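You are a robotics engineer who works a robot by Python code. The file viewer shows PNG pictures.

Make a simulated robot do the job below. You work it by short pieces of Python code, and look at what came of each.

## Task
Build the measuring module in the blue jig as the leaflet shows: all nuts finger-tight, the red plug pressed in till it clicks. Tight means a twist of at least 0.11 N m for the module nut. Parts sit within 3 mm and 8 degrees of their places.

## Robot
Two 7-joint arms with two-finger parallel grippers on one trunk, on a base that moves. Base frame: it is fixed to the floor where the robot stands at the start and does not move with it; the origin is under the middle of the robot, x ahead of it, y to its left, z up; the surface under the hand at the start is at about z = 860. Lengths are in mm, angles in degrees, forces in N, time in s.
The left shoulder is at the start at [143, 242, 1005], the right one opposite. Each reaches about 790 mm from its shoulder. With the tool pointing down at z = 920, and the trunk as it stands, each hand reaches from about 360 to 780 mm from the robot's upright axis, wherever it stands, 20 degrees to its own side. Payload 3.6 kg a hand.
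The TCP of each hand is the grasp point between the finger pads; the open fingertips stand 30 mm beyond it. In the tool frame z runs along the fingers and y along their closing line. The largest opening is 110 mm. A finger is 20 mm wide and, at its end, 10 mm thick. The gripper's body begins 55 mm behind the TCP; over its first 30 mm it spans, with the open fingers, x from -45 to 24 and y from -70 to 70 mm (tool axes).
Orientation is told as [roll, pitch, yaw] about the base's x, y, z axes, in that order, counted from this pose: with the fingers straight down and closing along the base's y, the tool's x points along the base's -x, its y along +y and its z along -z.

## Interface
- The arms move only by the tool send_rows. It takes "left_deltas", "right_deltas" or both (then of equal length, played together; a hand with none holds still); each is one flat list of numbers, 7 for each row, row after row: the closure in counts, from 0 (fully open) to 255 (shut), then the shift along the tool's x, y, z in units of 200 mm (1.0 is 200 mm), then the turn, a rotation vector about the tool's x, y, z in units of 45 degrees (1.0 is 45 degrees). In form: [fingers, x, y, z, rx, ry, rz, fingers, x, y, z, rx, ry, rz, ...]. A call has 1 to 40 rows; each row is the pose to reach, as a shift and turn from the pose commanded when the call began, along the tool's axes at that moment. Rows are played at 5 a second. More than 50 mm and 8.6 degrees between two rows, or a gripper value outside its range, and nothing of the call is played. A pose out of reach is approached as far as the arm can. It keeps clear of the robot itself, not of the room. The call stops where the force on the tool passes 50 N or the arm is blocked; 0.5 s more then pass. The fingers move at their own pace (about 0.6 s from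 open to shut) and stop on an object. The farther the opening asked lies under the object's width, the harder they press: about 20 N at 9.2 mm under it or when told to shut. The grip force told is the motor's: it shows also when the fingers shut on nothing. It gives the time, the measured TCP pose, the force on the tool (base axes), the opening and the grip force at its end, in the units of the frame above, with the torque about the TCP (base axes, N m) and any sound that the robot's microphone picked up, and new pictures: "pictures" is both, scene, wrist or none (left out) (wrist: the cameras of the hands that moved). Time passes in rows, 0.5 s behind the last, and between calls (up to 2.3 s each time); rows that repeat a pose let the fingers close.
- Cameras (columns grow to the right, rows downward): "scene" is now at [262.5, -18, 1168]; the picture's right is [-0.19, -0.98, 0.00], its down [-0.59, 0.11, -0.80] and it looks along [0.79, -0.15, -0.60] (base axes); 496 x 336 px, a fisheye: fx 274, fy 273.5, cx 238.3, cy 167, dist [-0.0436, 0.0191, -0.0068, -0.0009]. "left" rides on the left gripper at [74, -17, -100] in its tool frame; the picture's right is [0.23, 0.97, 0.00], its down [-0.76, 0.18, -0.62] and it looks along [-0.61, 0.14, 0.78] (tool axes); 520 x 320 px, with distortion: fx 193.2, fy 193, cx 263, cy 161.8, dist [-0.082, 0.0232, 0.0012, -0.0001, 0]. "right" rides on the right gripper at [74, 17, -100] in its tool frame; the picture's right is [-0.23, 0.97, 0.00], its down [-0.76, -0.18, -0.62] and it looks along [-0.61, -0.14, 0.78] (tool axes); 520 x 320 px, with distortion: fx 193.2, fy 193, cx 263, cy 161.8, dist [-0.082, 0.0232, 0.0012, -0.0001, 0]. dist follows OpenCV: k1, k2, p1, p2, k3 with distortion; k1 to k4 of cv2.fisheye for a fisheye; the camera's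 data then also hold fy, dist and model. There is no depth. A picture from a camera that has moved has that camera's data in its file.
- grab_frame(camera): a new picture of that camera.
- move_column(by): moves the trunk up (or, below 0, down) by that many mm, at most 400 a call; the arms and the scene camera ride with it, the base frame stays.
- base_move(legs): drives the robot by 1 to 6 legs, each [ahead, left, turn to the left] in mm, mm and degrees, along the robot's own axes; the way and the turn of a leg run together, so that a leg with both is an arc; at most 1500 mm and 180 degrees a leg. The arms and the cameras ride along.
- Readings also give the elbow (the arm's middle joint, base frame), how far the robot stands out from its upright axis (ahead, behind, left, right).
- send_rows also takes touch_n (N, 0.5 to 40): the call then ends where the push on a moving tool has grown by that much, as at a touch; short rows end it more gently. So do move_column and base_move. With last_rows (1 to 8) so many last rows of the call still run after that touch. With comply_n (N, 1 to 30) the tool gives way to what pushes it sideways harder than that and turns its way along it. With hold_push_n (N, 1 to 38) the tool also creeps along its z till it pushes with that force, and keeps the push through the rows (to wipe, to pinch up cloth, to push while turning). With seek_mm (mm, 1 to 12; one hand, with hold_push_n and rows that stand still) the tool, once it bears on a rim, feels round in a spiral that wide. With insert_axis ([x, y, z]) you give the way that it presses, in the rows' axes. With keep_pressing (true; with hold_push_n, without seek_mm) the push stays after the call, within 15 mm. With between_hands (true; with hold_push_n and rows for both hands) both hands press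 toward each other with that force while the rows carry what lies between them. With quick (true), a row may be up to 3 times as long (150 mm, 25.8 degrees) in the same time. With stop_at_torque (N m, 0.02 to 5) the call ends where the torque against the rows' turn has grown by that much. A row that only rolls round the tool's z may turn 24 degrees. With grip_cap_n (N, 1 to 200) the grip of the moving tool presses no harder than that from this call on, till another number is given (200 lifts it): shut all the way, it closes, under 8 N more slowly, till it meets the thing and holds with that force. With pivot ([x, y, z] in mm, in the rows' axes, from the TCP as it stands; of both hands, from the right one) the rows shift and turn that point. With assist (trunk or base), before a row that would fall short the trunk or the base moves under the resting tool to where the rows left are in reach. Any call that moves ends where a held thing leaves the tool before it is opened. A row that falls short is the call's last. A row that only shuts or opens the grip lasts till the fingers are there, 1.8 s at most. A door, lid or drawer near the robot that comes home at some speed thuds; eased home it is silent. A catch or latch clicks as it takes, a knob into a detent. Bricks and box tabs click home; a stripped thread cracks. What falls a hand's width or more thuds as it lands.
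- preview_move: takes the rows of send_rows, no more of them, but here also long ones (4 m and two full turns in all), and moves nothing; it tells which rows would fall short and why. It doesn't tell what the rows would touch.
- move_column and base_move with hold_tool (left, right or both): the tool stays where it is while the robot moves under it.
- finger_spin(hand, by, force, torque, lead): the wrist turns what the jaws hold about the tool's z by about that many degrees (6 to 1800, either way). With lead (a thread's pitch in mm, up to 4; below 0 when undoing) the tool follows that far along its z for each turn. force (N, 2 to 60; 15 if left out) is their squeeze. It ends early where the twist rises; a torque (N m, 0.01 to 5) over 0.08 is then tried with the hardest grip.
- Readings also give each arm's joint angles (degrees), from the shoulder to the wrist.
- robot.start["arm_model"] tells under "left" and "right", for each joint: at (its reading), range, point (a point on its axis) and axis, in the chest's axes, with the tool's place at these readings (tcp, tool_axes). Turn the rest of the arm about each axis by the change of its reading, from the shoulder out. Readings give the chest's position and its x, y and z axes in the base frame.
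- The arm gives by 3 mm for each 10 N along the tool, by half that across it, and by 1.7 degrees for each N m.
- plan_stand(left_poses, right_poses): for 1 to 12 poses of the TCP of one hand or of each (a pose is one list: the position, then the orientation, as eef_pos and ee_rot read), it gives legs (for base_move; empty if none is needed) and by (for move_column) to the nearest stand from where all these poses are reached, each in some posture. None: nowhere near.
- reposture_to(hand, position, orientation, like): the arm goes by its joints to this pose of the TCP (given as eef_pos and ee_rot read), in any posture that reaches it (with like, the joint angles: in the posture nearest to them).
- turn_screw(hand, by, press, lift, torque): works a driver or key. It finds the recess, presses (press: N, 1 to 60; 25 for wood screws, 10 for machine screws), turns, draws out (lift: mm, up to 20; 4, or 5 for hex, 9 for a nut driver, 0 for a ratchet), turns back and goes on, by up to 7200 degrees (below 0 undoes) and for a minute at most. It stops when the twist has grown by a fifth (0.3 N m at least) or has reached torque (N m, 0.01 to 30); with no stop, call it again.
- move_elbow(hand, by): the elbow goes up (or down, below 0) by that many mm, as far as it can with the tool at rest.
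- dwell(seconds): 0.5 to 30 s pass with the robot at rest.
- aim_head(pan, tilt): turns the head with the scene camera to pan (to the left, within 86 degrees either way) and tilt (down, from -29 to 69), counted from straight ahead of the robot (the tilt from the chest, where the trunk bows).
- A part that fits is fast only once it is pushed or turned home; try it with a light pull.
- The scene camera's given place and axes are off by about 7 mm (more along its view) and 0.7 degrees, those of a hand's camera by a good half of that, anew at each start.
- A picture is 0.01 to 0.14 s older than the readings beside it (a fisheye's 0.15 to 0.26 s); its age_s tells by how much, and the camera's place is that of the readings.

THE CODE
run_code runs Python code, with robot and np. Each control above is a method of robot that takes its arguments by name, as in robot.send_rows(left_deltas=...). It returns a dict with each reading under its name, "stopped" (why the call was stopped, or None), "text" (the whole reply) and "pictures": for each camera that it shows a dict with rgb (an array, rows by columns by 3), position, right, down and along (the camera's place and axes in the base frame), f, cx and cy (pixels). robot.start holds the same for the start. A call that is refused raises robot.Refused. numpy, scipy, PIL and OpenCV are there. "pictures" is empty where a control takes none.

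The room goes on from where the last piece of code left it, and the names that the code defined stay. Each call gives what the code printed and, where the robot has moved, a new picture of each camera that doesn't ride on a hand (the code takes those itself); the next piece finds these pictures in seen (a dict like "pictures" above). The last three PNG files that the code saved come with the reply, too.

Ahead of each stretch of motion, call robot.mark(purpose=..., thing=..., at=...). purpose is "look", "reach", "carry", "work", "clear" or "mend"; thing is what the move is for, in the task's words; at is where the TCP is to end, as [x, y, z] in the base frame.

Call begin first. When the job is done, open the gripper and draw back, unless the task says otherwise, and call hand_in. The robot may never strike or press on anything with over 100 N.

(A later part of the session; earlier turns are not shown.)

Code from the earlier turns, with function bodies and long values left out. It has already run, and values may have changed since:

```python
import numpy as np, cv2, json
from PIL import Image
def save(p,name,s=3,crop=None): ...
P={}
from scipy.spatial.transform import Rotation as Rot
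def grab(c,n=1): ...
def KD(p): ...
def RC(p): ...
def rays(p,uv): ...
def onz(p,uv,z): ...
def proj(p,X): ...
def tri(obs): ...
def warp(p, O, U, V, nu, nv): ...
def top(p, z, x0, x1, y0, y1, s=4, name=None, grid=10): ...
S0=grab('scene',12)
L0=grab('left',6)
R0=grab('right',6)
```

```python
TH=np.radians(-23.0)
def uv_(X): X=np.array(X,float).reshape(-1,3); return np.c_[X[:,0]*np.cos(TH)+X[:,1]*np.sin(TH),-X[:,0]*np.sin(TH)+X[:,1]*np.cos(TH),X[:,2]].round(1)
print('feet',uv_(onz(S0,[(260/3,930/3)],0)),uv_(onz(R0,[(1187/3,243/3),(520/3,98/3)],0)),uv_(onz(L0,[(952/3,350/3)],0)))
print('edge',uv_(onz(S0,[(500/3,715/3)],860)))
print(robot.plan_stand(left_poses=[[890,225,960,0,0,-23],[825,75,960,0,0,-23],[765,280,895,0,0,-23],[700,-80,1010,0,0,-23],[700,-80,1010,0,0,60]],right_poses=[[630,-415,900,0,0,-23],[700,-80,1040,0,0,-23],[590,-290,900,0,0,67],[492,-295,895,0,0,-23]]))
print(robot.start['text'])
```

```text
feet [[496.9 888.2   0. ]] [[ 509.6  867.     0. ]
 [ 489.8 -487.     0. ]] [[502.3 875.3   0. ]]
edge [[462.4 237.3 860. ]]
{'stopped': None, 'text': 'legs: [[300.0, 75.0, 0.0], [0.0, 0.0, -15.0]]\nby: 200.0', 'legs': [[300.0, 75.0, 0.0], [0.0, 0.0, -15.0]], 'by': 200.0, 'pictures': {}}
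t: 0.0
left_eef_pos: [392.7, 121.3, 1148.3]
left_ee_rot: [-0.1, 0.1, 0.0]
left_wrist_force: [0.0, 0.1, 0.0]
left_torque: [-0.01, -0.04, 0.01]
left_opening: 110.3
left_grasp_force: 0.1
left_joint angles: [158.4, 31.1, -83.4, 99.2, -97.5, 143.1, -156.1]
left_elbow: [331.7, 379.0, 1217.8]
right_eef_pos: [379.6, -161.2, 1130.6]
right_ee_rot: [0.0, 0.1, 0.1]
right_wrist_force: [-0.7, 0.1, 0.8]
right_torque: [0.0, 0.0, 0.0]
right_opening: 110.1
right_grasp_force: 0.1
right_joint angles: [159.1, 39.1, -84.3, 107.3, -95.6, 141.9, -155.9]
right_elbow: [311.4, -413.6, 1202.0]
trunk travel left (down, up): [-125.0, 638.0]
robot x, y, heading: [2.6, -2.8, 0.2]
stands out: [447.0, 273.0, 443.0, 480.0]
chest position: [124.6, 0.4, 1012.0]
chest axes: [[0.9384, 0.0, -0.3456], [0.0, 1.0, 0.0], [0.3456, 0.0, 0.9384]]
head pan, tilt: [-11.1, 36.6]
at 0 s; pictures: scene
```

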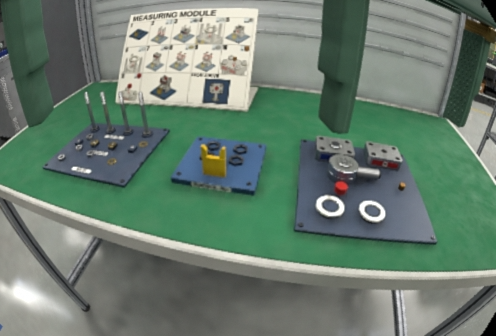

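```python
from scipy.optimize import least_squares
AM=robot.start['arm_model']
def fk(h,q):
    m=AM[h];R=np.eye(3);t=np.zeros(3);pts=[]
    for i in range(7):
        a=np.array(m['axis'][i]);a=a/np.linalg.norm(a);p=np.array(m['point'][i])
        pts.append(R@p+t)
        Ri=Rot.from_rotvec(a*np.radians(q[i]-m['at'][i])).as_matrix()
        t=t+R@(p-Ri@p);R=R@Ri
    return R@np.array(m['tcp'])+t,R@np.array(m['tool_axes']).T,np.array(pts)
R_0=np.diag([-1.,1,-1])
def Rof(rpy): return Rot.from_euler('xyz',rpy,degrees=True).as_matrix()@R_0
def rpyof(R): return Rot.from_matrix(R@R_0.T).as_euler('xyz',degrees=True)
st=robot.start
Cp=np.array(st['chest position']);Ca=np.array(st['chest axes']).T
for h in ['left','right']:
    p,R,pts=fk(h,st[h+'_joint angles']);print(Cp+Ca@p,rpyof(Ca@R),(Cp+pts@Ca.T).round(0))
def ik(h,pos,R,Cp,Ca,q0=None,w=0.02):
    m=AM[h];rg=np.array(m['range']);q0=np.array(m['at'] if q0 is None else q0,float)
    pt=Ca.T@(np.array(pos)-Cp);Rt=Ca.T@R;mid=rg.mean(1);hw=(rg[:,1]-rg[:,0])/2
    def f(q):
        p,Rr,_=fk(h,q);return np.r_[p-pt,200*Rot.from_matrix(Rr@Rt.T).as_rotvec(),w*50*((q-mid)/hw)**5]
    s=least_squares(f,np.clip(q0,rg[:,0]+.1,rg[:,1]-.1),bounds=(rg[:,0],rg[:,1]))
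    return s.x,np.linalg.norm(s.fun[:6]),np.minimum(s.x-rg[:,0],rg[:,1]-s.x).min()
np.set_printoptions(suppress=True,precision=1,linewidth=160)
def test(u0,dz,bow):
    c,s=np.cos(np.radians(bow)),np.sin(np.radians(bow))
    Ca=np.array([[c,0,s],[0,1,0],[-s,0,c]]);Cp=np.array([353*s,0,1012+dz])
    print('--',u0,dz,bow)
    for h,P_,yaw in [('left',(730,555,975),0),('left',(595,557,895),0),('left',(675,197,1010),0),('left',(675,197,1010),-60),('left',(675,197,1010),60),('right',(742,-136,900),0),('right',(655,-20,910),90),('right',(655,-20,910),-90),('right',(570,-6,895),0),('right',(675,197,1040),0)]:
        q,e,mg=ik(h,(P_[0]-u0,P_[1]-200,P_[2]),Rof([0,0,yaw]),Cp,Ca);print(h,P_,yaw,q,round(e,1),round(mg))
test(130,0,20.2);test(130,150,20.2);test(130,200,0)
```

```text
[ 392.22478177  123.36832525 1149.66622551] [-0.11223261  0.04686909  0.1138266 ] [[ 143.  174. 1005.]
 [ 143.  242. 1005.]
 [ 196.  290. 1065.]
 [ 328.  378. 1218.]
 [ 361.  304. 1271.]
 [ 392.  124. 1340.]
 [ 392.  124. 1285.]]
[ 378.0587096  -160.06826223 1132.48649303] [-0.00042571 -0.04889671  0.05853518] [[ 143. -173. 1005.]
 [ 143. -241. 1005.]
 [ 190. -300. 1060.]
 [ 312. -416. 1204.]
 [ 345. -341. 1256.]
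 [ 378. -160. 1323.]
 [ 378. -160. 1267.]]
-- 130 0 20.2
left (730, 555, 975) 0 [ 161.5   45.2 -139.4   91.1  -90.    93.3 -172. ] 38.9 0
left (595, 557, 895) 0 [ 159.2   71.5 -131.   119.4 -109.2  107.7 -172. ] 0.1 0
left (675, 197, 1010) 0 [ 140.6    7.   -97.2   75.   -98.9  116.5 -151.6] 0.0 20
left (675, 197, 1010) -60 [ 149.5   13.5 -104.9   98.6  -90.    86.2 -172. ] 79.0 0
left (675, 197, 1010) 60 [ 138.5    7.2  -94.    75.  -103.3  119.5  -92.1] 0.0 30
right (742, -136, 900) 0 [ 150.    43.9 -136.5   88.8  -90.    87.7 -172. ] 19.1 0
right (655, -20, 910) 90 [ 168.    26.5 -147.   135.7 -110.8   50.3 -172. ] 121.3 0
right (655, -20, 910) -90 [ 130.    48.2  -97.6  108.8 -112.5  113.2  -67.1] 0.0 35
right (570, -6, 895) 0 [ 132.2   53.6  -98.3  128.8 -108.7  108.7 -140.6] 0.0 15
right (675, 197, 1040) 0 [ 143.9    6.7  -97.5   71.6  -98.4  120.7 -156.4] 0.0 16
-- 130 150 20.2
left (730, 555, 975) 0 [ 143.4   46.8 -139.6   90.   -90.1   79.2 -172. ] 8.1 0
left (595, 557, 895) 0 [ 117.9   74.6 -112.8  119.8 -122.6   90.3 -161.1] 0.0 11
left (675, 197, 1010) 0 [ 125.5    9.7 -101.8   87.1 -104.4   98.4 -135.3] 0.0 33
left (675, 197, 1010) -60 [ 140.3    7.7 -118.5   99.3  -90.    71.4 -172. ] 42.1 0
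left (675, 197, 1010) 60 [ 123.3   10.   -98.9   87.1 -108.1  101.5  -76.1] 0.0 33
right (742, -136, 900) 0 [ 120.    48.4 -117.7   83.8 -105.1   83.9 -171.9] 0.0 0
right (655, -20, 910) 90 [ 142.7   28.8 -147.   127.2 -126.1   51.5 -172. ] 81.9 0
right (655, -20, 910) -90 [ 112.3   48.5 -103.1  110.7 -121.    94.3  -56. ] 0.0 33
right (570, -6, 895) 0 [ 113.7   52.4 -109.2  129.3 -125.7   90.7 -129.1] 0.0 15
right (675, 197, 1040) 0 [ 128.7   10.6 -100.6   86.9 -102.8  101.6 -137.9] 0.0 34
-- 130 200 0
left (730, 555, 975) 0 [ 103.6   33.2 -131.1   61.9  -90.    71.7 -172. ] 43.7 0
left (595, 557, 895) 0 [  92.5   52.5 -117.8   86.4 -107.9   75.9 -168.6] 0.0 3
left (675, 197, 1010) 0 [  95.3   -5.4 -107.4   42.8 -103.2   98.4 -163.9] 0.0 8
left (675, 197, 1010) -60 [ 113.     0.4 -130.4   80.9  -90.    56.7 -172. ] 79.3 0
left (675, 197, 1010) 60 [  92.7   -4.8 -100.5   42.8 -112.1  102.2 -104.9] 0.0 18
right (742, -136, 900) 0 [  92.3   28.  -127.7   52.6  -90.    66.6 -172. ] 42.4 0
right (655, -20, 910) 90 [ 108.5   25.9 -147.   102.2 -130.4   37.7 -172. ] 104.9 0
right (655, -20, 910) -90 [  84.5   31.6 -102.5   72.5 -115.7   88.1  -74.4] 0.0 45
right (570, -6, 895) 0 [  89.1   39.2 -112.3   97.2 -116.4   79.8 -143.8] 0.0 28
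right (675, 197, 1040) 0 [  98.9   -4.2 -107.7   44.4 -101.8  101.  -165.1] 0.0 7
at 0 s; pictures: none, as the robot has not moved
```

```python
def test(u0,dz,bow,v0=200):
    c,s=np.cos(np.radians(bow)),np.sin(np.radians(bow))
    Ca=np.array([[c,0,s],[0,1,0],[-s,0,c]]);Cp=np.array([353*s,0,1012+dz])
    print('--',u0,dz,bow)
    for h,P_,rp in [('left',(730,555,975),(0,0,45)),('left',(730,555,1100),(0,0,45)),('left',(595,557,895),(0,0,45)),('left',(675,197,1100),(0,0,10)),('left',(675,197,1010),(0,0,120)),('left',(850,400,1050),(0,-50,0)),('right',(742,-136,900),(0,0,0)),('right',(742,-136,900),(0,0,-90)),('right',(742,-136,900),(0,0,-180)),('right',(700,-20,900),(0,0,0)),('right',(655,-20,910),(0,0,-90)),('right',(570,-6,895),(0,0,0)),('right',(675,197,1060),(0,0,0)),('right',(675,197,930),(0,0,0)),('right',(675,197,930),(0,0,-180))]:
        q,e,mg=ik(h,(P_[0]-u0,P_[1]-v0,P_[2]),Rof(rp),Cp,Ca);print(h,P_,rp,q,round(e,1),round(mg))
test(170,0,20.2);test(170,100,20.2);test(200,150,12)
for by in (0,):
    print(robot.plan_stand(left_poses=[[560,355,975,0,0,45],[425,357,895,0,0,45],[505,0,1100,0,0,10],[505,0,1010,0,0,120]],right_poses=[[572,-336,900,0,0,-90],[505,0,1060,0,0,0],[400,-206,895,0,0,0],[505,0,930,0,0,-180]])['text'])
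```

```text
-- 170 0 20.2
left (730, 555, 975) (0, 0, 45) [ 142.6   56.5 -106.6   90.7 -116.4  125.4 -145.7] 0.0 26
left (730, 555, 1100) (0, 0, 45) [ 160.    44.3 -117.9   72.  -114.8  140.8 -165.4] 0.0 7
left (595, 557, 895) (0, 0, 45) [ 128.5   81.2  -92.9  127.7 -122.1  124.8 -131.3] 0.0 16
left (675, 197, 1100) (0, 0, 10) [ 149.8    5.9  -92.7   70.6 -100.   130.6 -149. ] 0.0 20
left (675, 197, 1010) (0, 0, 120) [ 138.7   10.1  -90.6   85.4 -102.6  118.9  -23.6] 0.0 31
left (850, 400, 1050) (0, -50, 0) [ 143.5   41.1 -104.1  100.2 -131.    80.7 -138.9] 0.0 26
right (742, -136, 900) (0, 0, 0) [ 155.1   48.1 -139.3   96.8  -90.1   89.1 -172. ] 8.0 0
right (742, -136, 900) (0, 0, -90) [ 129.4   56.7 -101.3   94.6 -117.5  115.3  -91.1] 0.0 41
right (742, -136, 900) (0, 0, -180) [ 170.   -20.5 -147.   144.  -141.1   49.1 -172. ] 322.6 0
right (700, -20, 900) (0, 0, 0) [ 135.1   47.  -106.3  108.2 -106.7  105.4 -154.9] 0.0 17
right (655, -20, 910) (0, 0, -90) [ 130.2   52.2  -95.6  118.3 -112.1  114.1  -61.8] 0.0 26
right (570, -6, 895) (0, 0, 0) [ 131.1   56.4  -94.3  137.2 -108.1  110.2 -135.2] 0.0 7
right (675, 197, 1060) (0, 0, 0) [ 145.7    9.2  -92.4   79.1  -99.   123.7 -151.1] 0.0 21
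right (675, 197, 930) (0, 0, 0) [ 132.5   12.7  -96.    94.4 -102.   106.2 -133.6] 0.0 36
right (675, 197, 930) (0, 0, -180) [ 170.   -13.2 -147.    90.1 -164.   -71.6 -123.2] 18.0 0
-- 170 100 20.2
left (730, 555, 975) (0, 0, 45) [ 128.6   60.8 -103.9   97.7 -117.   111.1 -135.2] 0.0 37
left (730, 555, 1100) (0, 0, 45) [ 146.1   54.7 -107.9   88.  -116.3  128.7 -149. ] 0.0 23
left (595, 557, 895) (0, 0, 45) [ 108.4   82.8  -92.5  129.8 -126.1  105.2 -121.1] 0.0 14
left (675, 197, 1100) (0, 0, 10) [ 138.6   10.4  -92.1   86.7 -101.   116.2 -131.9] 0.0 31
left (675, 197, 1010) (0, 0, 120) [ 128.9   11.9  -95.    94.7 -105.4  106.1  -12. ] 0.0 35
left (850, 400, 1050) (0, -50, 0) [ 137.    42.6 -112.3  107.5 -141.3   72.2 -123.4] 0.0 23
right (742, -136, 900) (0, 0, 0) [ 127.9   55.7 -117.3   96.8 -108.6   91.4 -169.5] 0.0 3
right (742, -136, 900) (0, 0, -90) [ 116.    58.  -100.7   96.8 -118.9  101.1  -82.9] 0.0 45
right (742, -136, 900) (0, 0, -180) [ 170.   -23.  -147.   144.  -139.8   40.4 -172. ] 306.0 0
right (700, -20, 900) (0, 0, 0) [ 123.2   47.4 -109.5  110.4 -112.8   93.  -146.8] 0.0 25
right (655, -20, 910) (0, 0, -90) [ 118.3   53.1 -100.8  121.3 -119.3  101.   -53.6] 0.0 23
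right (570, -6, 895) (0, 0, 0) [ 119.2   56.1 -104.9  139.5 -122.1   97.7 -126.8] 0.0 4
right (675, 197, 1060) (0, 0, 0) [ 135.4   12.4  -94.5   91.9 -100.9  110.  -136.9] 0.0 35
right (675, 197, 930) (0, 0, 0) [ 122.8   12.6 -101.8   98.5 -107.7   95.1 -125.1] 0.0 36
right (675, 197, 930) (0, 0, -180) [ 170.   -21.4 -147.   102.5 -164.   -47.4 -131.7] 57.6 0
-- 200 150 12
left (730, 555, 975) (0, 0, 45) [ 113.5   58.6 -104.7   94.  -116.2  102.3 -132.4] 0.0 40
left (730, 555, 1100) (0, 0, 45) [ 131.9   54.8 -109.2   88.4 -113.4  118.5 -143.4] 0.0 29
left (595, 557, 895) (0, 0, 45) [  94.3   78.8  -96.5  124.4 -127.9   95.  -117. ] 0.0 20
left (675, 197, 1100) (0, 0, 10) [ 127.    10.3  -97.7   87.8  -99.4  107.1 -128.7] 0.0 33
left (675, 197, 1010) (0, 0, 120) [ 116.1   11.1  -99.6   92.8 -106.9   99.5  -10.9] 0.0 34
left (850, 400, 1050) (0, -50, 0) [ 124.4   40.  -117.2  104.4 -145.8   65.5 -116. ] 0.0 18
right (742, -136, 900) (0, 0, 0) [ 112.2   52.  -117.6   90.4 -107.6   83.7 -168.4] 0.0 4
right (742, -136, 900) (0, 0, -90) [ 101.1   54.4 -101.1   90.4 -118.6   93.5  -81.9] 0.0 45
right (742, -136, 900) (0, 0, -180) [ 163.7  -23.  -147.   144.  -140.    35.7 -172. ] 317.4 0
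right (700, -20, 900) (0, 0, 0) [ 108.8   44.4 -111.6  104.5 -114.5   86.2 -146. ] 0.0 26
right (655, -20, 910) (0, 0, -90) [ 104.    50.6 -103.7  116.  -122.4   94.   -52.6] 0.0 28
right (570, -6, 895) (0, 0, 0) [ 104.6   53.8 -109.5  133.9 -128.2   91.2 -125.8] 0.0 10
right (675, 197, 1060) (0, 0, 0) [ 123.6   11.7 -100.1   91.6 -100.5  101.7 -134.6] 0.0 35
right (675, 197, 930) (0, 0, 0) [ 109.    11.2 -105.4   93.9 -110.5   90.1 -125.7] 0.0 34
right (675, 197, 930) (0, 0, -180) [ 159.6  -23.  -147.   108.4 -164.   -30.9 -139.8] 91.2 0
legs: [[75.0, -75.0, 0.0]]
by: 100.0
at 0 s; pictures: scene
```

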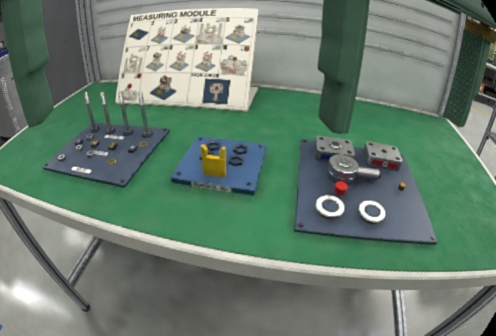

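```python
for u0 in (150,190):
  print('u0',u0)
  for h,P_,rp in [('left',(730,555,975),(0,0,45)),('left',(730,555,1100),(0,0,45)),('left',(595,557,895),(0,0,45)),('left',(675,197,1100),(0,0,10)),('left',(675,197,1010),(0,0,120)),('left',(675,197,1010),(0,0,30)),('right',(742,-136,900),(0,0,0)),('right',(742,-136,900),(0,0,-90)),('right',(700,-20,900),(0,0,0)),('right',(655,-20,910),(0,0,-90)),('right',(570,-6,895),(0,0,0)),('right',(675,197,1060),(0,0,0)),('right',(675,197,930),(0,0,0)),('right',(675,197,930),(0,0,-180))]:
    r=robot.plan_stand(**{h+'_poses':[[P_[0]-u0,P_[1]-200,P_[2],*rp]]});print(h,P_,rp,r['legs'],r['by'])
```

```text
u0 150
left (730, 555, 975) (0, 0, 45) [] 0.0
left (730, 555, 1100) (0, 0, 45) [[75.0, 0.0, 0.0]] 0.0
left (595, 557, 895) (0, 0, 45) [] 0.0
left (675, 197, 1100) (0, 0, 10) [[75.0, 0.0, 0.0]] 0.0
left (675, 197, 1010) (0, 0, 120) [[75.0, 0.0, 0.0]] 0.0
left (675, 197, 1010) (0, 0, 30) [[75.0, 0.0, 0.0]] 0.0
right (742, -136, 900) (0, 0, 0) [] 0.0
right (742, -136, 900) (0, 0, -90) [] 0.0
right (700, -20, 900) (0, 0, 0) [] 0.0
right (655, -20, 910) (0, 0, -90) [] 0.0
right (570, -6, 895) (0, 0, 0) [] 0.0
right (675, 197, 1060) (0, 0, 0) [[75.0, 0.0, 0.0]] 0.0
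right (675, 197, 930) (0, 0, 0) [] 0.0
right (675, 197, 930) (0, 0, -180) [] 0.0
u0 190
left (730, 555, 975) (0, 0, 45) [] 0.0
left (730, 555, 1100) (0, 0, 45) [[75.0, 0.0, 0.0]] 0.0
left (595, 557, 895) (0, 0, 45) [] 0.0
left (675, 197, 1100) (0, 0, 10) [[75.0, 0.0, 0.0]] 0.0
left (675, 197, 1010) (0, 0, 120) [] 0.0
left (675, 197, 1010) (0, 0, 30) [] 0.0
right (742, -136, 900) (0, 0, 0) [] 0.0
right (742, -136, 900) (0, 0, -90) [] 0.0
right (700, -20, 900) (0, 0, 0) [] 0.0
right (655, -20, 910) (0, 0, -90) [] 0.0
right (570, -6, 895) (0, 0, 0) [] 0.0
right (675, 197, 1060) (0, 0, 0) [] 0.0
right (675, 197, 930) (0, 0, 0) [] 0.0
right (675, 197, 930) (0, 0, -180) [] 0.0
at 0 s; pictures: scene
```

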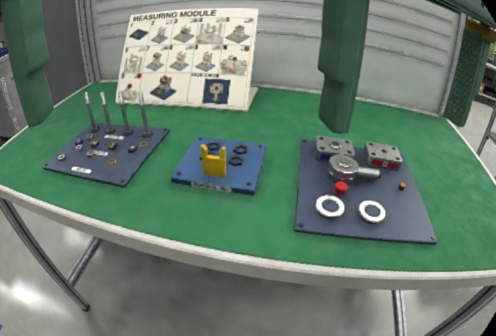

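```python
robot.mark(purpose='reach',thing='blue jig and parts trays',at=[637,78,1148])
r=robot.base_move(legs=[[200,166,-23.2]]);print(r['text']);LAST=r
S1=grab('scene',10);L1=grab('left',4);R1=grab('right',4)
save(S1,'a.png',3);save(L1,'b.png',3);save(R1,'c.png',3)
```

```text
t: 3.7
left_eef_pos: [638.1, 76.2, 1148.2]
left_ee_rot: [-0.1, 0.2, -23.4]
left_wrist_force: [-0.3, -0.1, -0.7]
left_torque: [0.01, 0.03, 0.01]
left_opening: 110.3
left_grasp_force: 0.0
left_joint angles: [158.4, 31.0, -83.4, 99.2, -97.5, 143.1, -156.1]
left_elbow: [679.9, 335.8, 1218.7]
right_eef_pos: [512.0, -179.2, 1131.2]
right_ee_rot: [0.0, 0.0, -23.5]
right_wrist_force: [-0.5, 0.2, 0.4]
right_torque: [0.01, -0.01, -0.01]
right_opening: 110.1
right_grasp_force: 0.0
right_joint angles: [159.1, 39.1, -84.4, 107.3, -95.6, 141.9, -155.9]
right_elbow: [347.2, -382.0, 1202.9]
trunk travel left (down, up): [-125.0, 638.0]
robot x, y, heading: [227.1, 117.8, -23.4]
stands out: [448.0, 320.0, 443.0, 480.0]
chest position: [343.1, 70.7, 1011.7]
chest axes: [[0.8605, -0.3741, -0.3458], [0.3986, 0.9171, -0.0001], [0.3171, -0.1378, 0.9383]]
head pan, tilt: [-11.1, 36.6]
at 4 s; pictures: scene, a.png, b.png, c.png
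```

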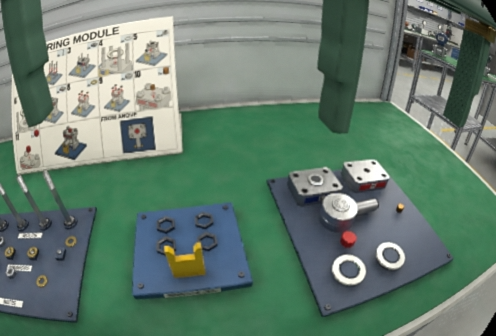

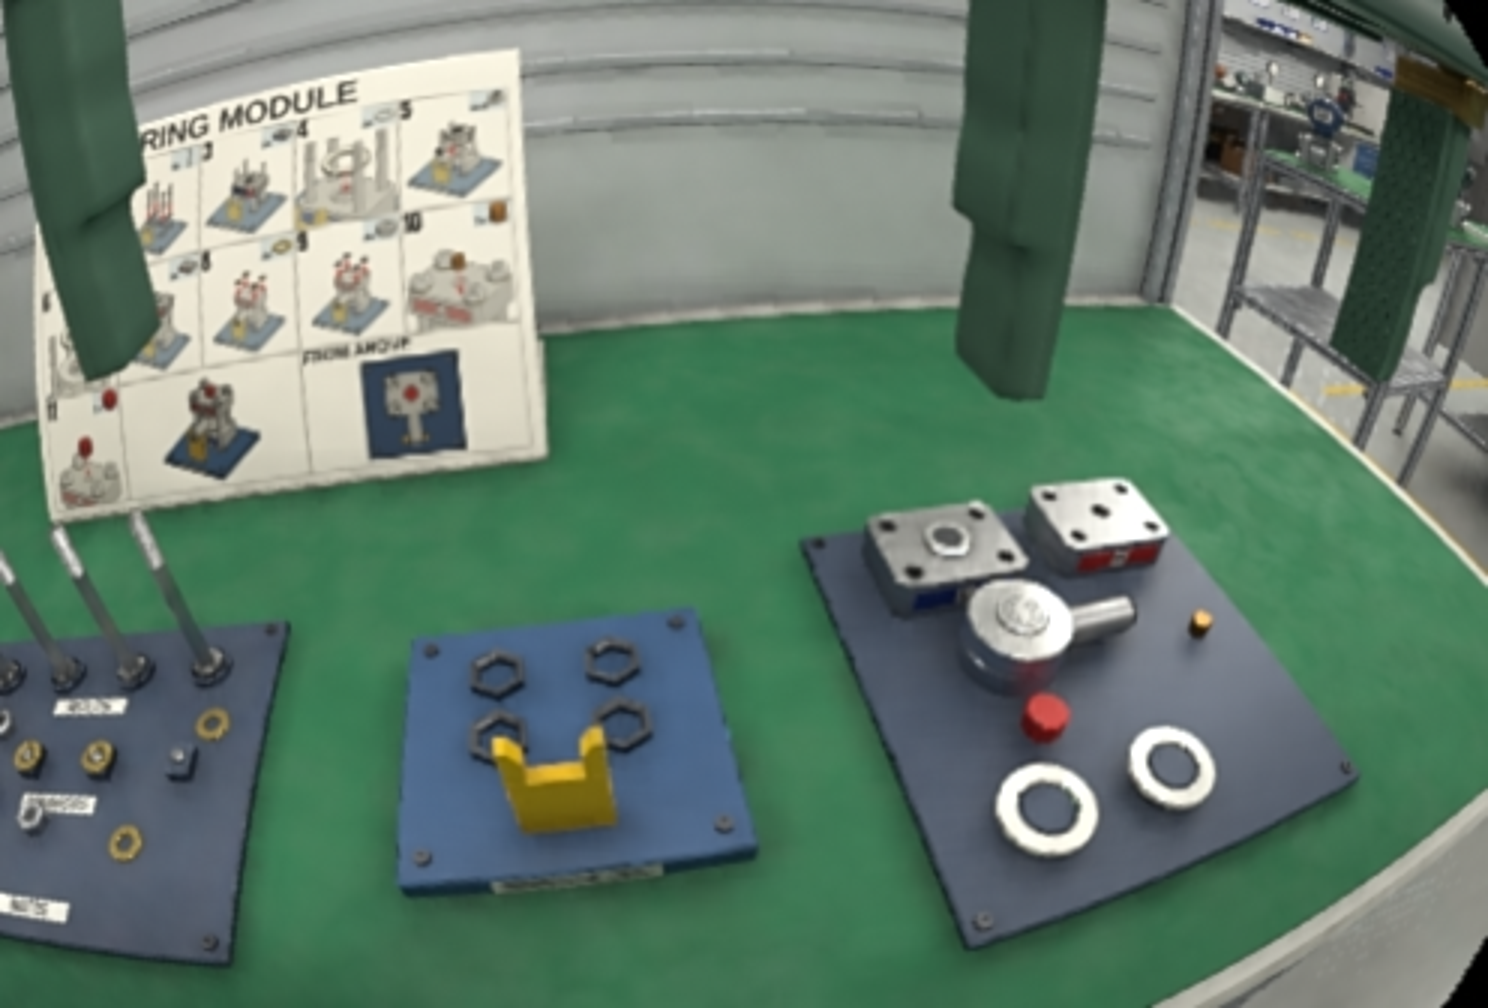

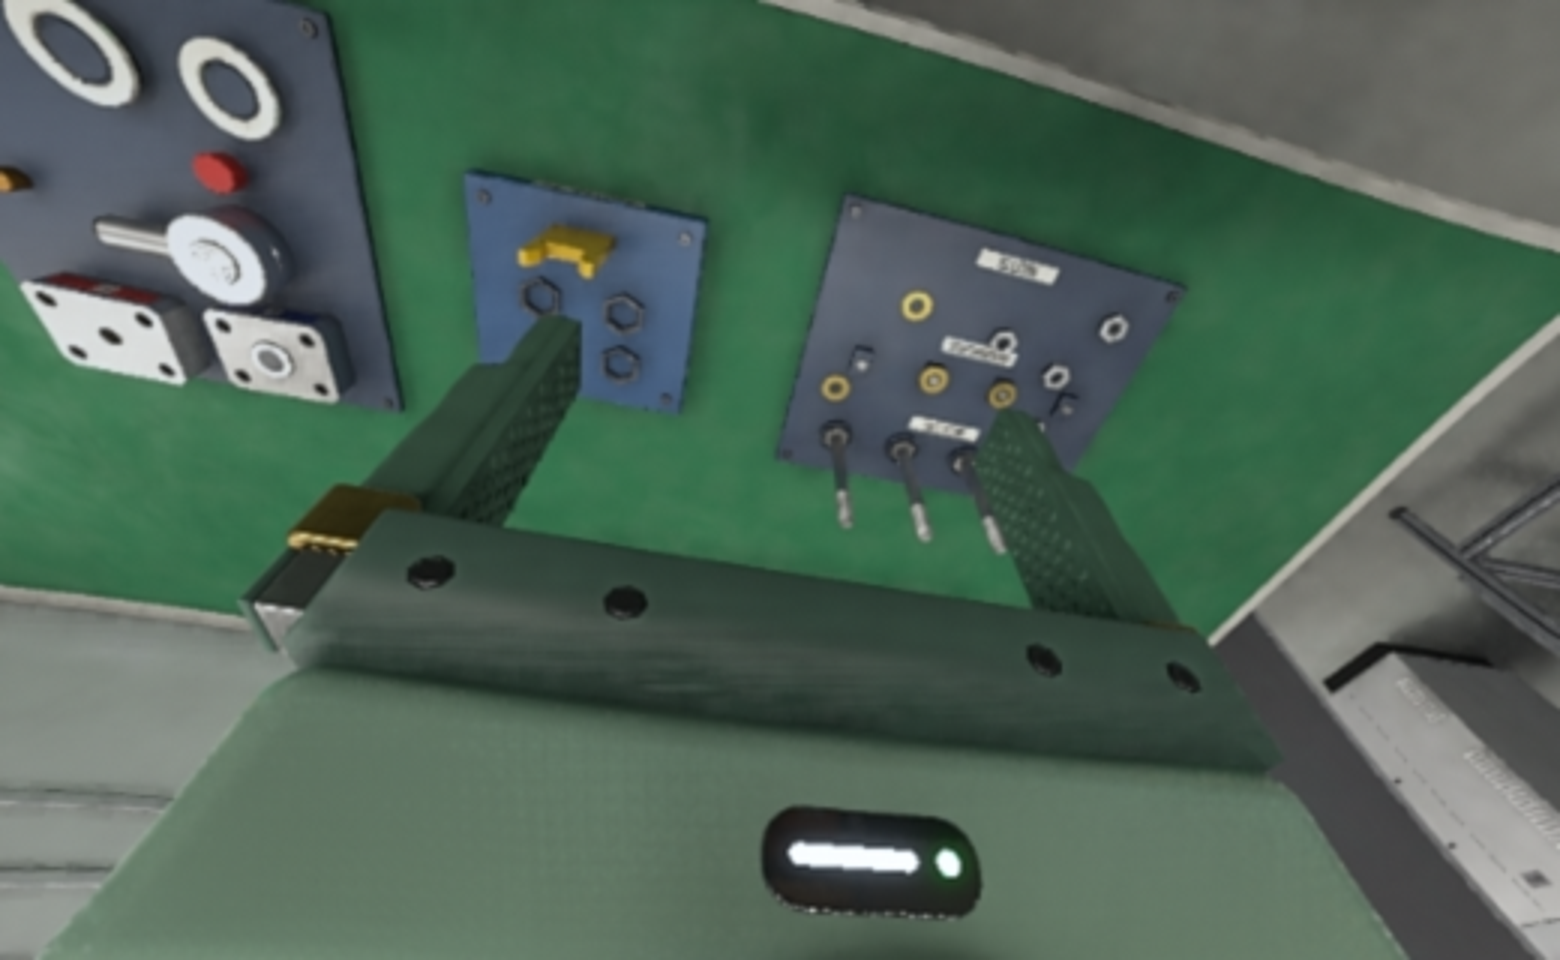

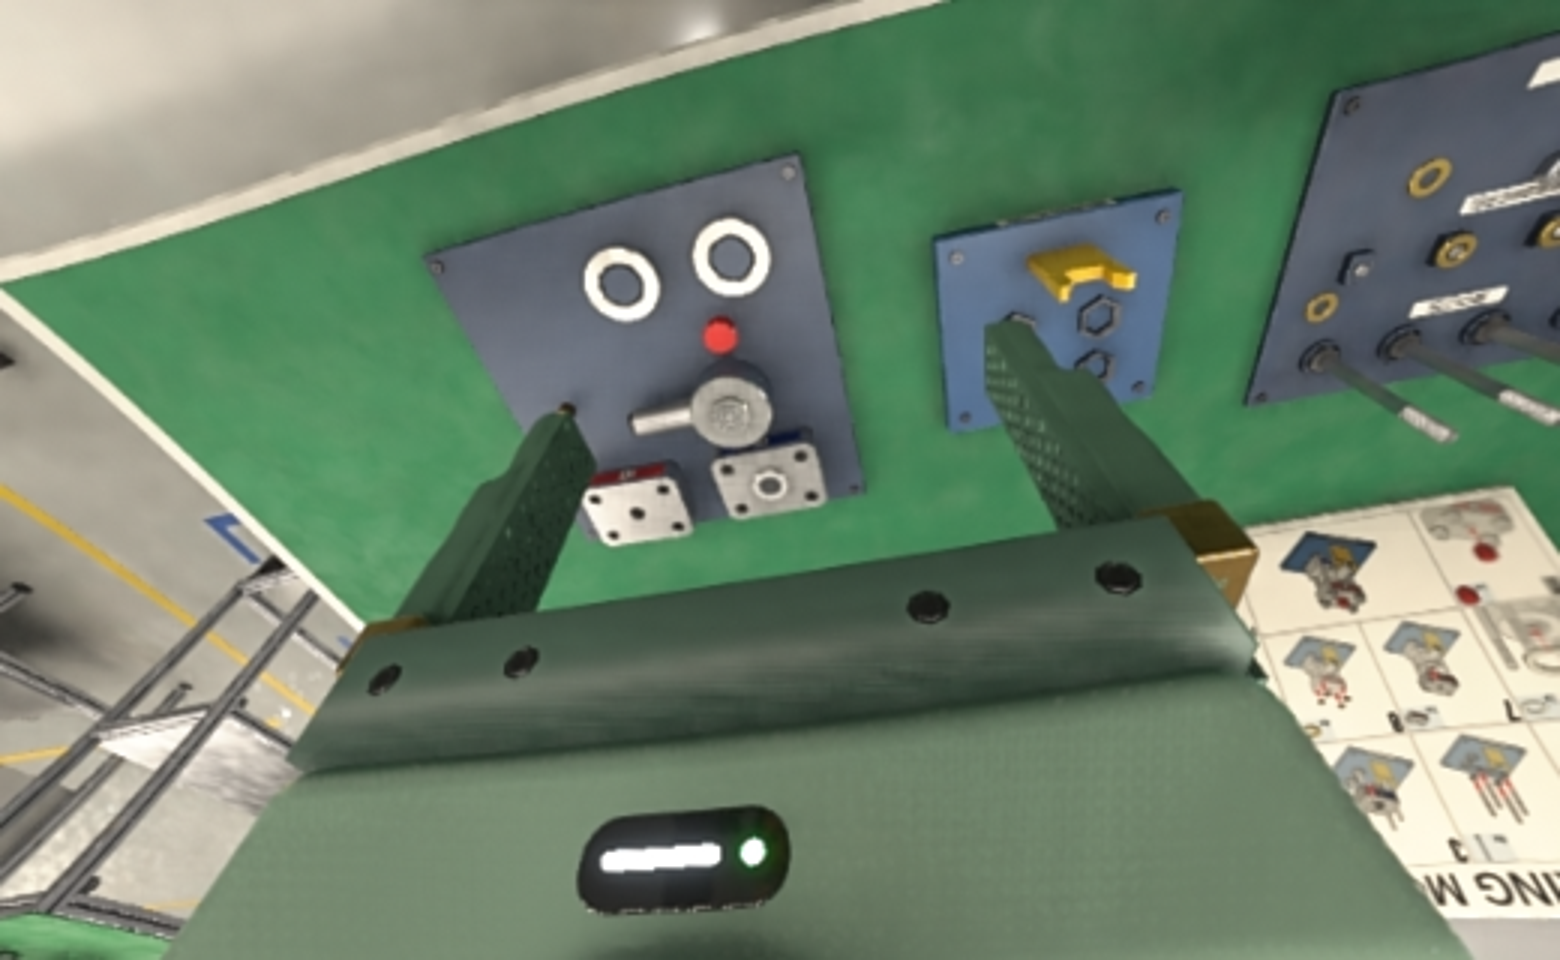

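```python
# bench frame W: origin at robot stand, x ahead, y left
TH=np.radians(-23.0);O_W=np.array([227.,118.,0]);R_W=Rot.from_euler('z',TH).as_matrix()
def W2B(X): return np.array(X,float)@R_W.T+O_W
def B2W(X): return (np.array(X,float)-O_W)@R_W
def toW(p):
    q=dict(p);q['position']=B2W(p['position'])
    for k in ('right','down','along'): q[k]=np.array(p[k])@R_W
    return q
V={k:toW(v) for k,v in dict(S0=S0,L0=L0,R0=R0,S1=S1,L1=L1,R1=R1).items()}
save(S1,'a.png',8,(5,10,190,180))
a=top(V['L1'],866,370,640,-400,420,2,None,50);b=top(V['R1'],866,370,640,-400,420,2,None,50);c=top(V['S1'],866,370,640,-400,420,2,None,50)
Image.fromarray(np.vstack([a,b,c])).save('b.png')
for nm,o in {'lf br':[('S0',(110+1235/9,1000/9)),('S1',(547/3,458/3))],'lf tr':[('S0',(110+1332/9,80/9)),('S1',(519/3,49/3))],'lf bl':[('S0',(110+50/9,925/9)),('S1',(52/3,520/3)),('R1',(1513/3,487/3))],'bolt':[('S1',(134/3,513/3)),('L1',(846/3,522/3)),('R1',(1450/3,438/3)),('S0',(422/3,277/3))]}.items():
    print(nm,tri([(V[k],np.array(uv)-1/3) for k,uv in o]))
```

```text
lf br (array([738.8,   3.2, 861.3]), [0.1, 0.1])
lf tr (array([ 872.7,    0. , 1126.9]), [0.2, 0.2])
lf bl (array([759.9, 437.3, 851.2]), [6.5, 4.6, 11.1])
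bolt (array([559.8, 197.2, 972.1]), [7.0, 3.9, 10.7, 5.5])
at 4 s; pictures: a.png, b.png
```

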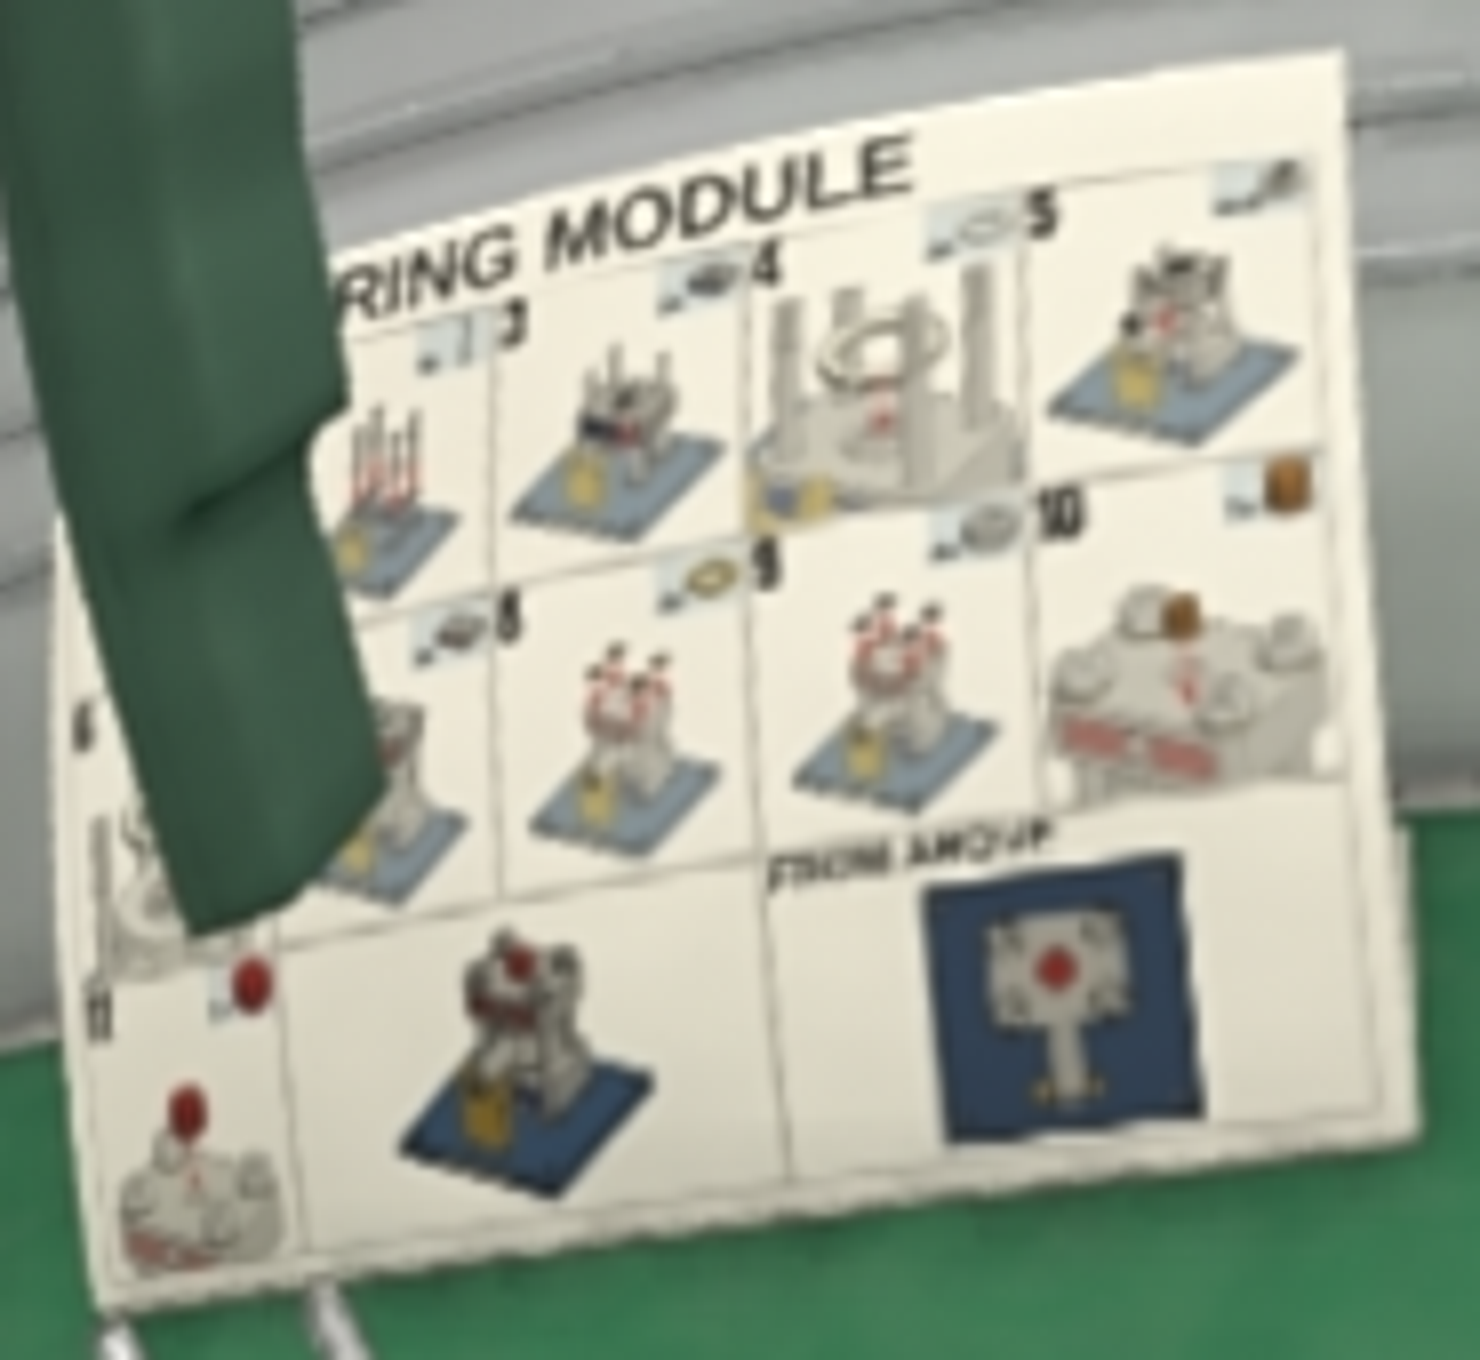

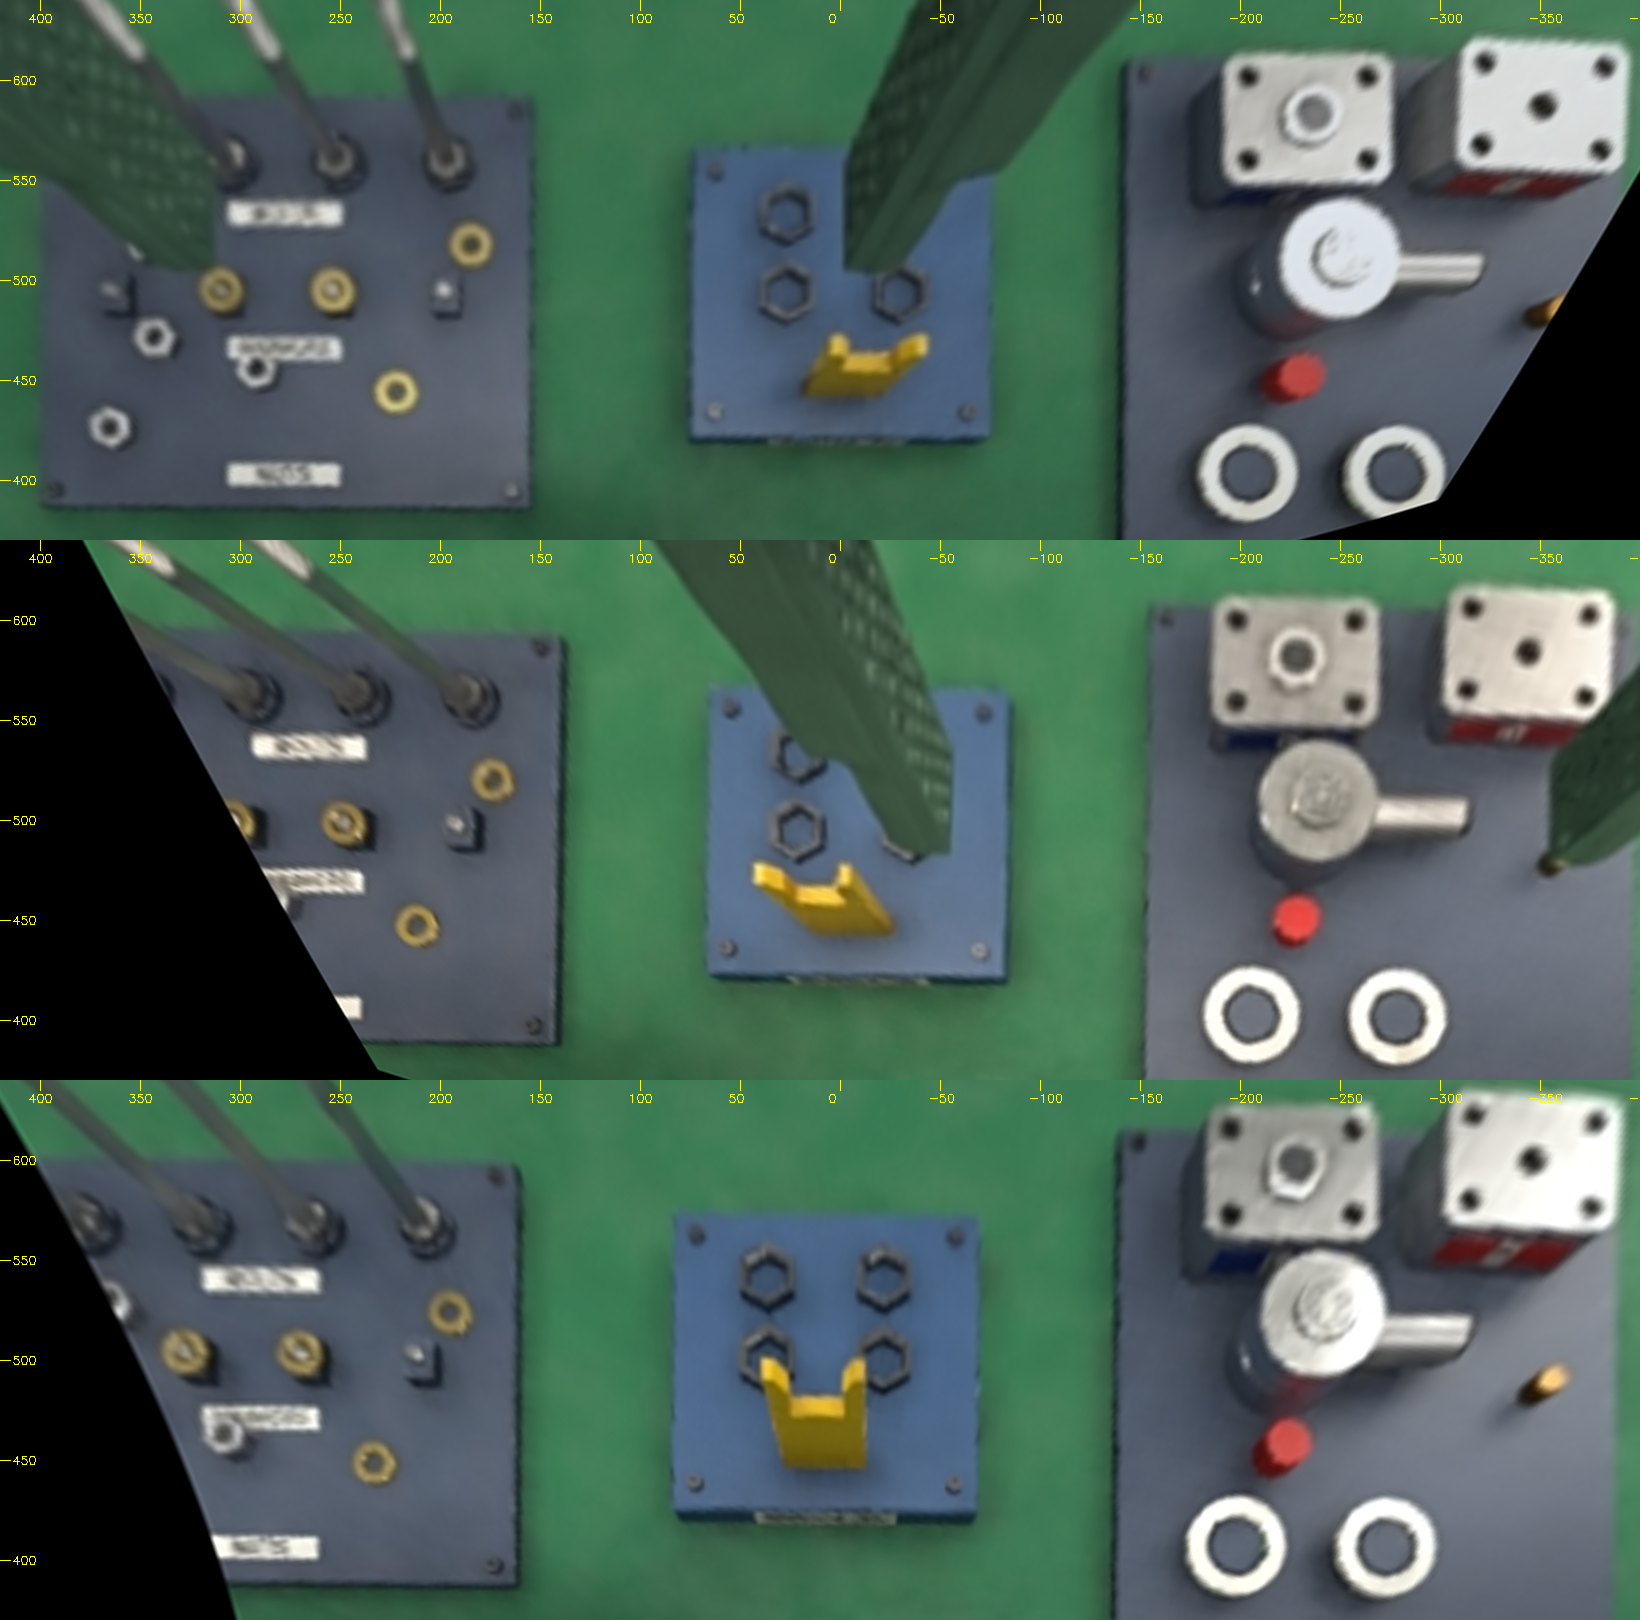

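```python
def camintool(r,h,p):
    R=Rof(r[h+'_ee_rot']);return R.T@(p['position']-np.array(r[h+'_eef_pos'])),RC(p)@R
np.set_printoptions(precision=3)
for r_,a,b in [(robot.start,L0,R0),(LAST,L1,R1)]:
    print(camintool(r_,'left',a));print(camintool(r_,'right',b))
robot.mark(purpose='reach',thing='bolts and jig (trunk height for the job)',at=[638,76,1148])
r=robot.move_column(by=100,hold_tool='both');print(r['text'])
robot.mark(purpose='look',thing='blue jig and both trays',at=[638,76,1148])
r=robot.aim_head(pan=0,tilt=46);print(r['text']);LAST=r
S2=grab('scene',10);L2=grab('left',4);R2=grab('right',4)
print(camintool(r,'left',L2));print(camintool(r,'right',R2))
V.update({k:toW(v) for k,v in dict(S2=S2,L2=L2,R2=R2).items()})
save(S2,'a.png',3)
print(robot.grab_frame(camera='left').keys())
```

```text
(array([  73.375,  -15.775, -100.345]), array([[ 0.226,  0.974, -0.   ],
       [-0.761,  0.177, -0.624],
       [-0.608,  0.142,  0.782]]))
(array([ 74.843,  17.53 , -99.57 ]), array([[-0.229,  0.973,  0.001],
       [-0.762, -0.179, -0.623],
       [-0.606, -0.143,  0.783]]))
(array([ 74.256, -16.466, -99.613]), array([[ 0.226,  0.974, -0.   ],
       [-0.761,  0.176, -0.624],
       [-0.608,  0.141,  0.781]]))
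(array([ 73.569,  16.972, -99.   ]), array([[-0.227,  0.974, -0.   ],
       [-0.762, -0.178, -0.623],
       [-0.606, -0.141,  0.783]]))
t: 5.9
left_eef_pos: [638.1, 76.3, 1147.9]
left_ee_rot: [-0.1, 0.3, -23.4]
left_wrist_force: [0.1, 0.3, 0.2]
left_torque: [0.01, -0.03, -0.01]
left_opening: 110.3
left_grasp_force: 0.0
left_joint angles: [136.9, 34.4, -85.0, 110.2, -99.8, 127.3, -144.4]
left_elbow: [683.4, 350.8, 1263.5]
right_eef_pos: [511.7, -178.6, 1131.3]
right_ee_rot: [0.0, 0.1, -23.5]
right_wrist_force: [0.0, 0.5, -0.5]
right_torque: [0.04, -0.01, -0.01]
right_opening: 110.1
right_grasp_force: 0.0
right_joint angles: [138.1, 42.5, -87.4, 117.7, -98.1, 125.1, -144.8]
right_elbow: [333.3, -395.5, 1252.1]
trunk travel left (down, up): [-225.0, 538.0]
robot x, y, heading: [227.0, 117.8, -23.4]
stands out: [452.0, 320.0, 456.0, 494.0]
chest position: [302.7, 87.8, 1111.1]
chest axes: [[0.8939, -0.3885, -0.2236], [0.3986, 0.9171, 0.0], [0.2051, -0.0892, 0.9747]]
head pan, tilt: [-11.1, 36.6]
t: 7.1
left_eef_pos: [637.8, 76.5, 1148.2]
left_ee_rot: [-0.1, 0.2, -23.4]
left_wrist_force: [-0.6, 0.0, 0.4]
left_torque: [0.0, 0.0, -0.05]
left_opening: 110.3
left_grasp_force: 0.1
left_joint angles: [136.9, 34.4, -84.9, 110.2, -99.8, 127.3, -144.4]
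left_elbow: [683.4, 350.8, 1263.5]
right_eef_pos: [510.6, -178.1, 1131.6]
right_ee_rot: [0.0, 0.0, -23.5]
right_wrist_force: [-0.2, -0.2, -0.6]
right_torque: [0.01, 0.0, -0.02]
right_opening: 110.1
right_grasp_force: 0.0
right_joint angles: [138.1, 42.5, -87.3, 117.7, -98.1, 125.1, -144.8]
right_elbow: [333.7, -394.9, 1254.9]
trunk travel left (down, up): [-225.0, 538.0]
robot x, y, heading: [227.0, 117.8, -23.4]
stands out: [451.0, 320.0, 456.0, 494.0]
chest position: [302.5, 87.9, 1111.2]
chest axes: [[0.894, -0.3885, -0.2233], [0.3986, 0.9171, 0.0], [0.2048, -0.089, 0.9747]]
head pan, tilt: [0.0, 45.9]
(array([ 74.217, -16.558, -99.713]), array([[ 0.226,  0.974, -0.   ],
       [-0.761,  0.176, -0.625],
       [-0.609,  0.141,  0.781]]))
(array([ 72.162,  16.493, -98.6  ]), array([[-0.227,  0.974, -0.   ],
       [-0.762, -0.178, -0.623],
       [-0.606, -0.141,  0.783]]))
dict_keys(['stopped', 'text', 'taken', 'pictures'])
at 7 s; pictures: scene, a.png
```

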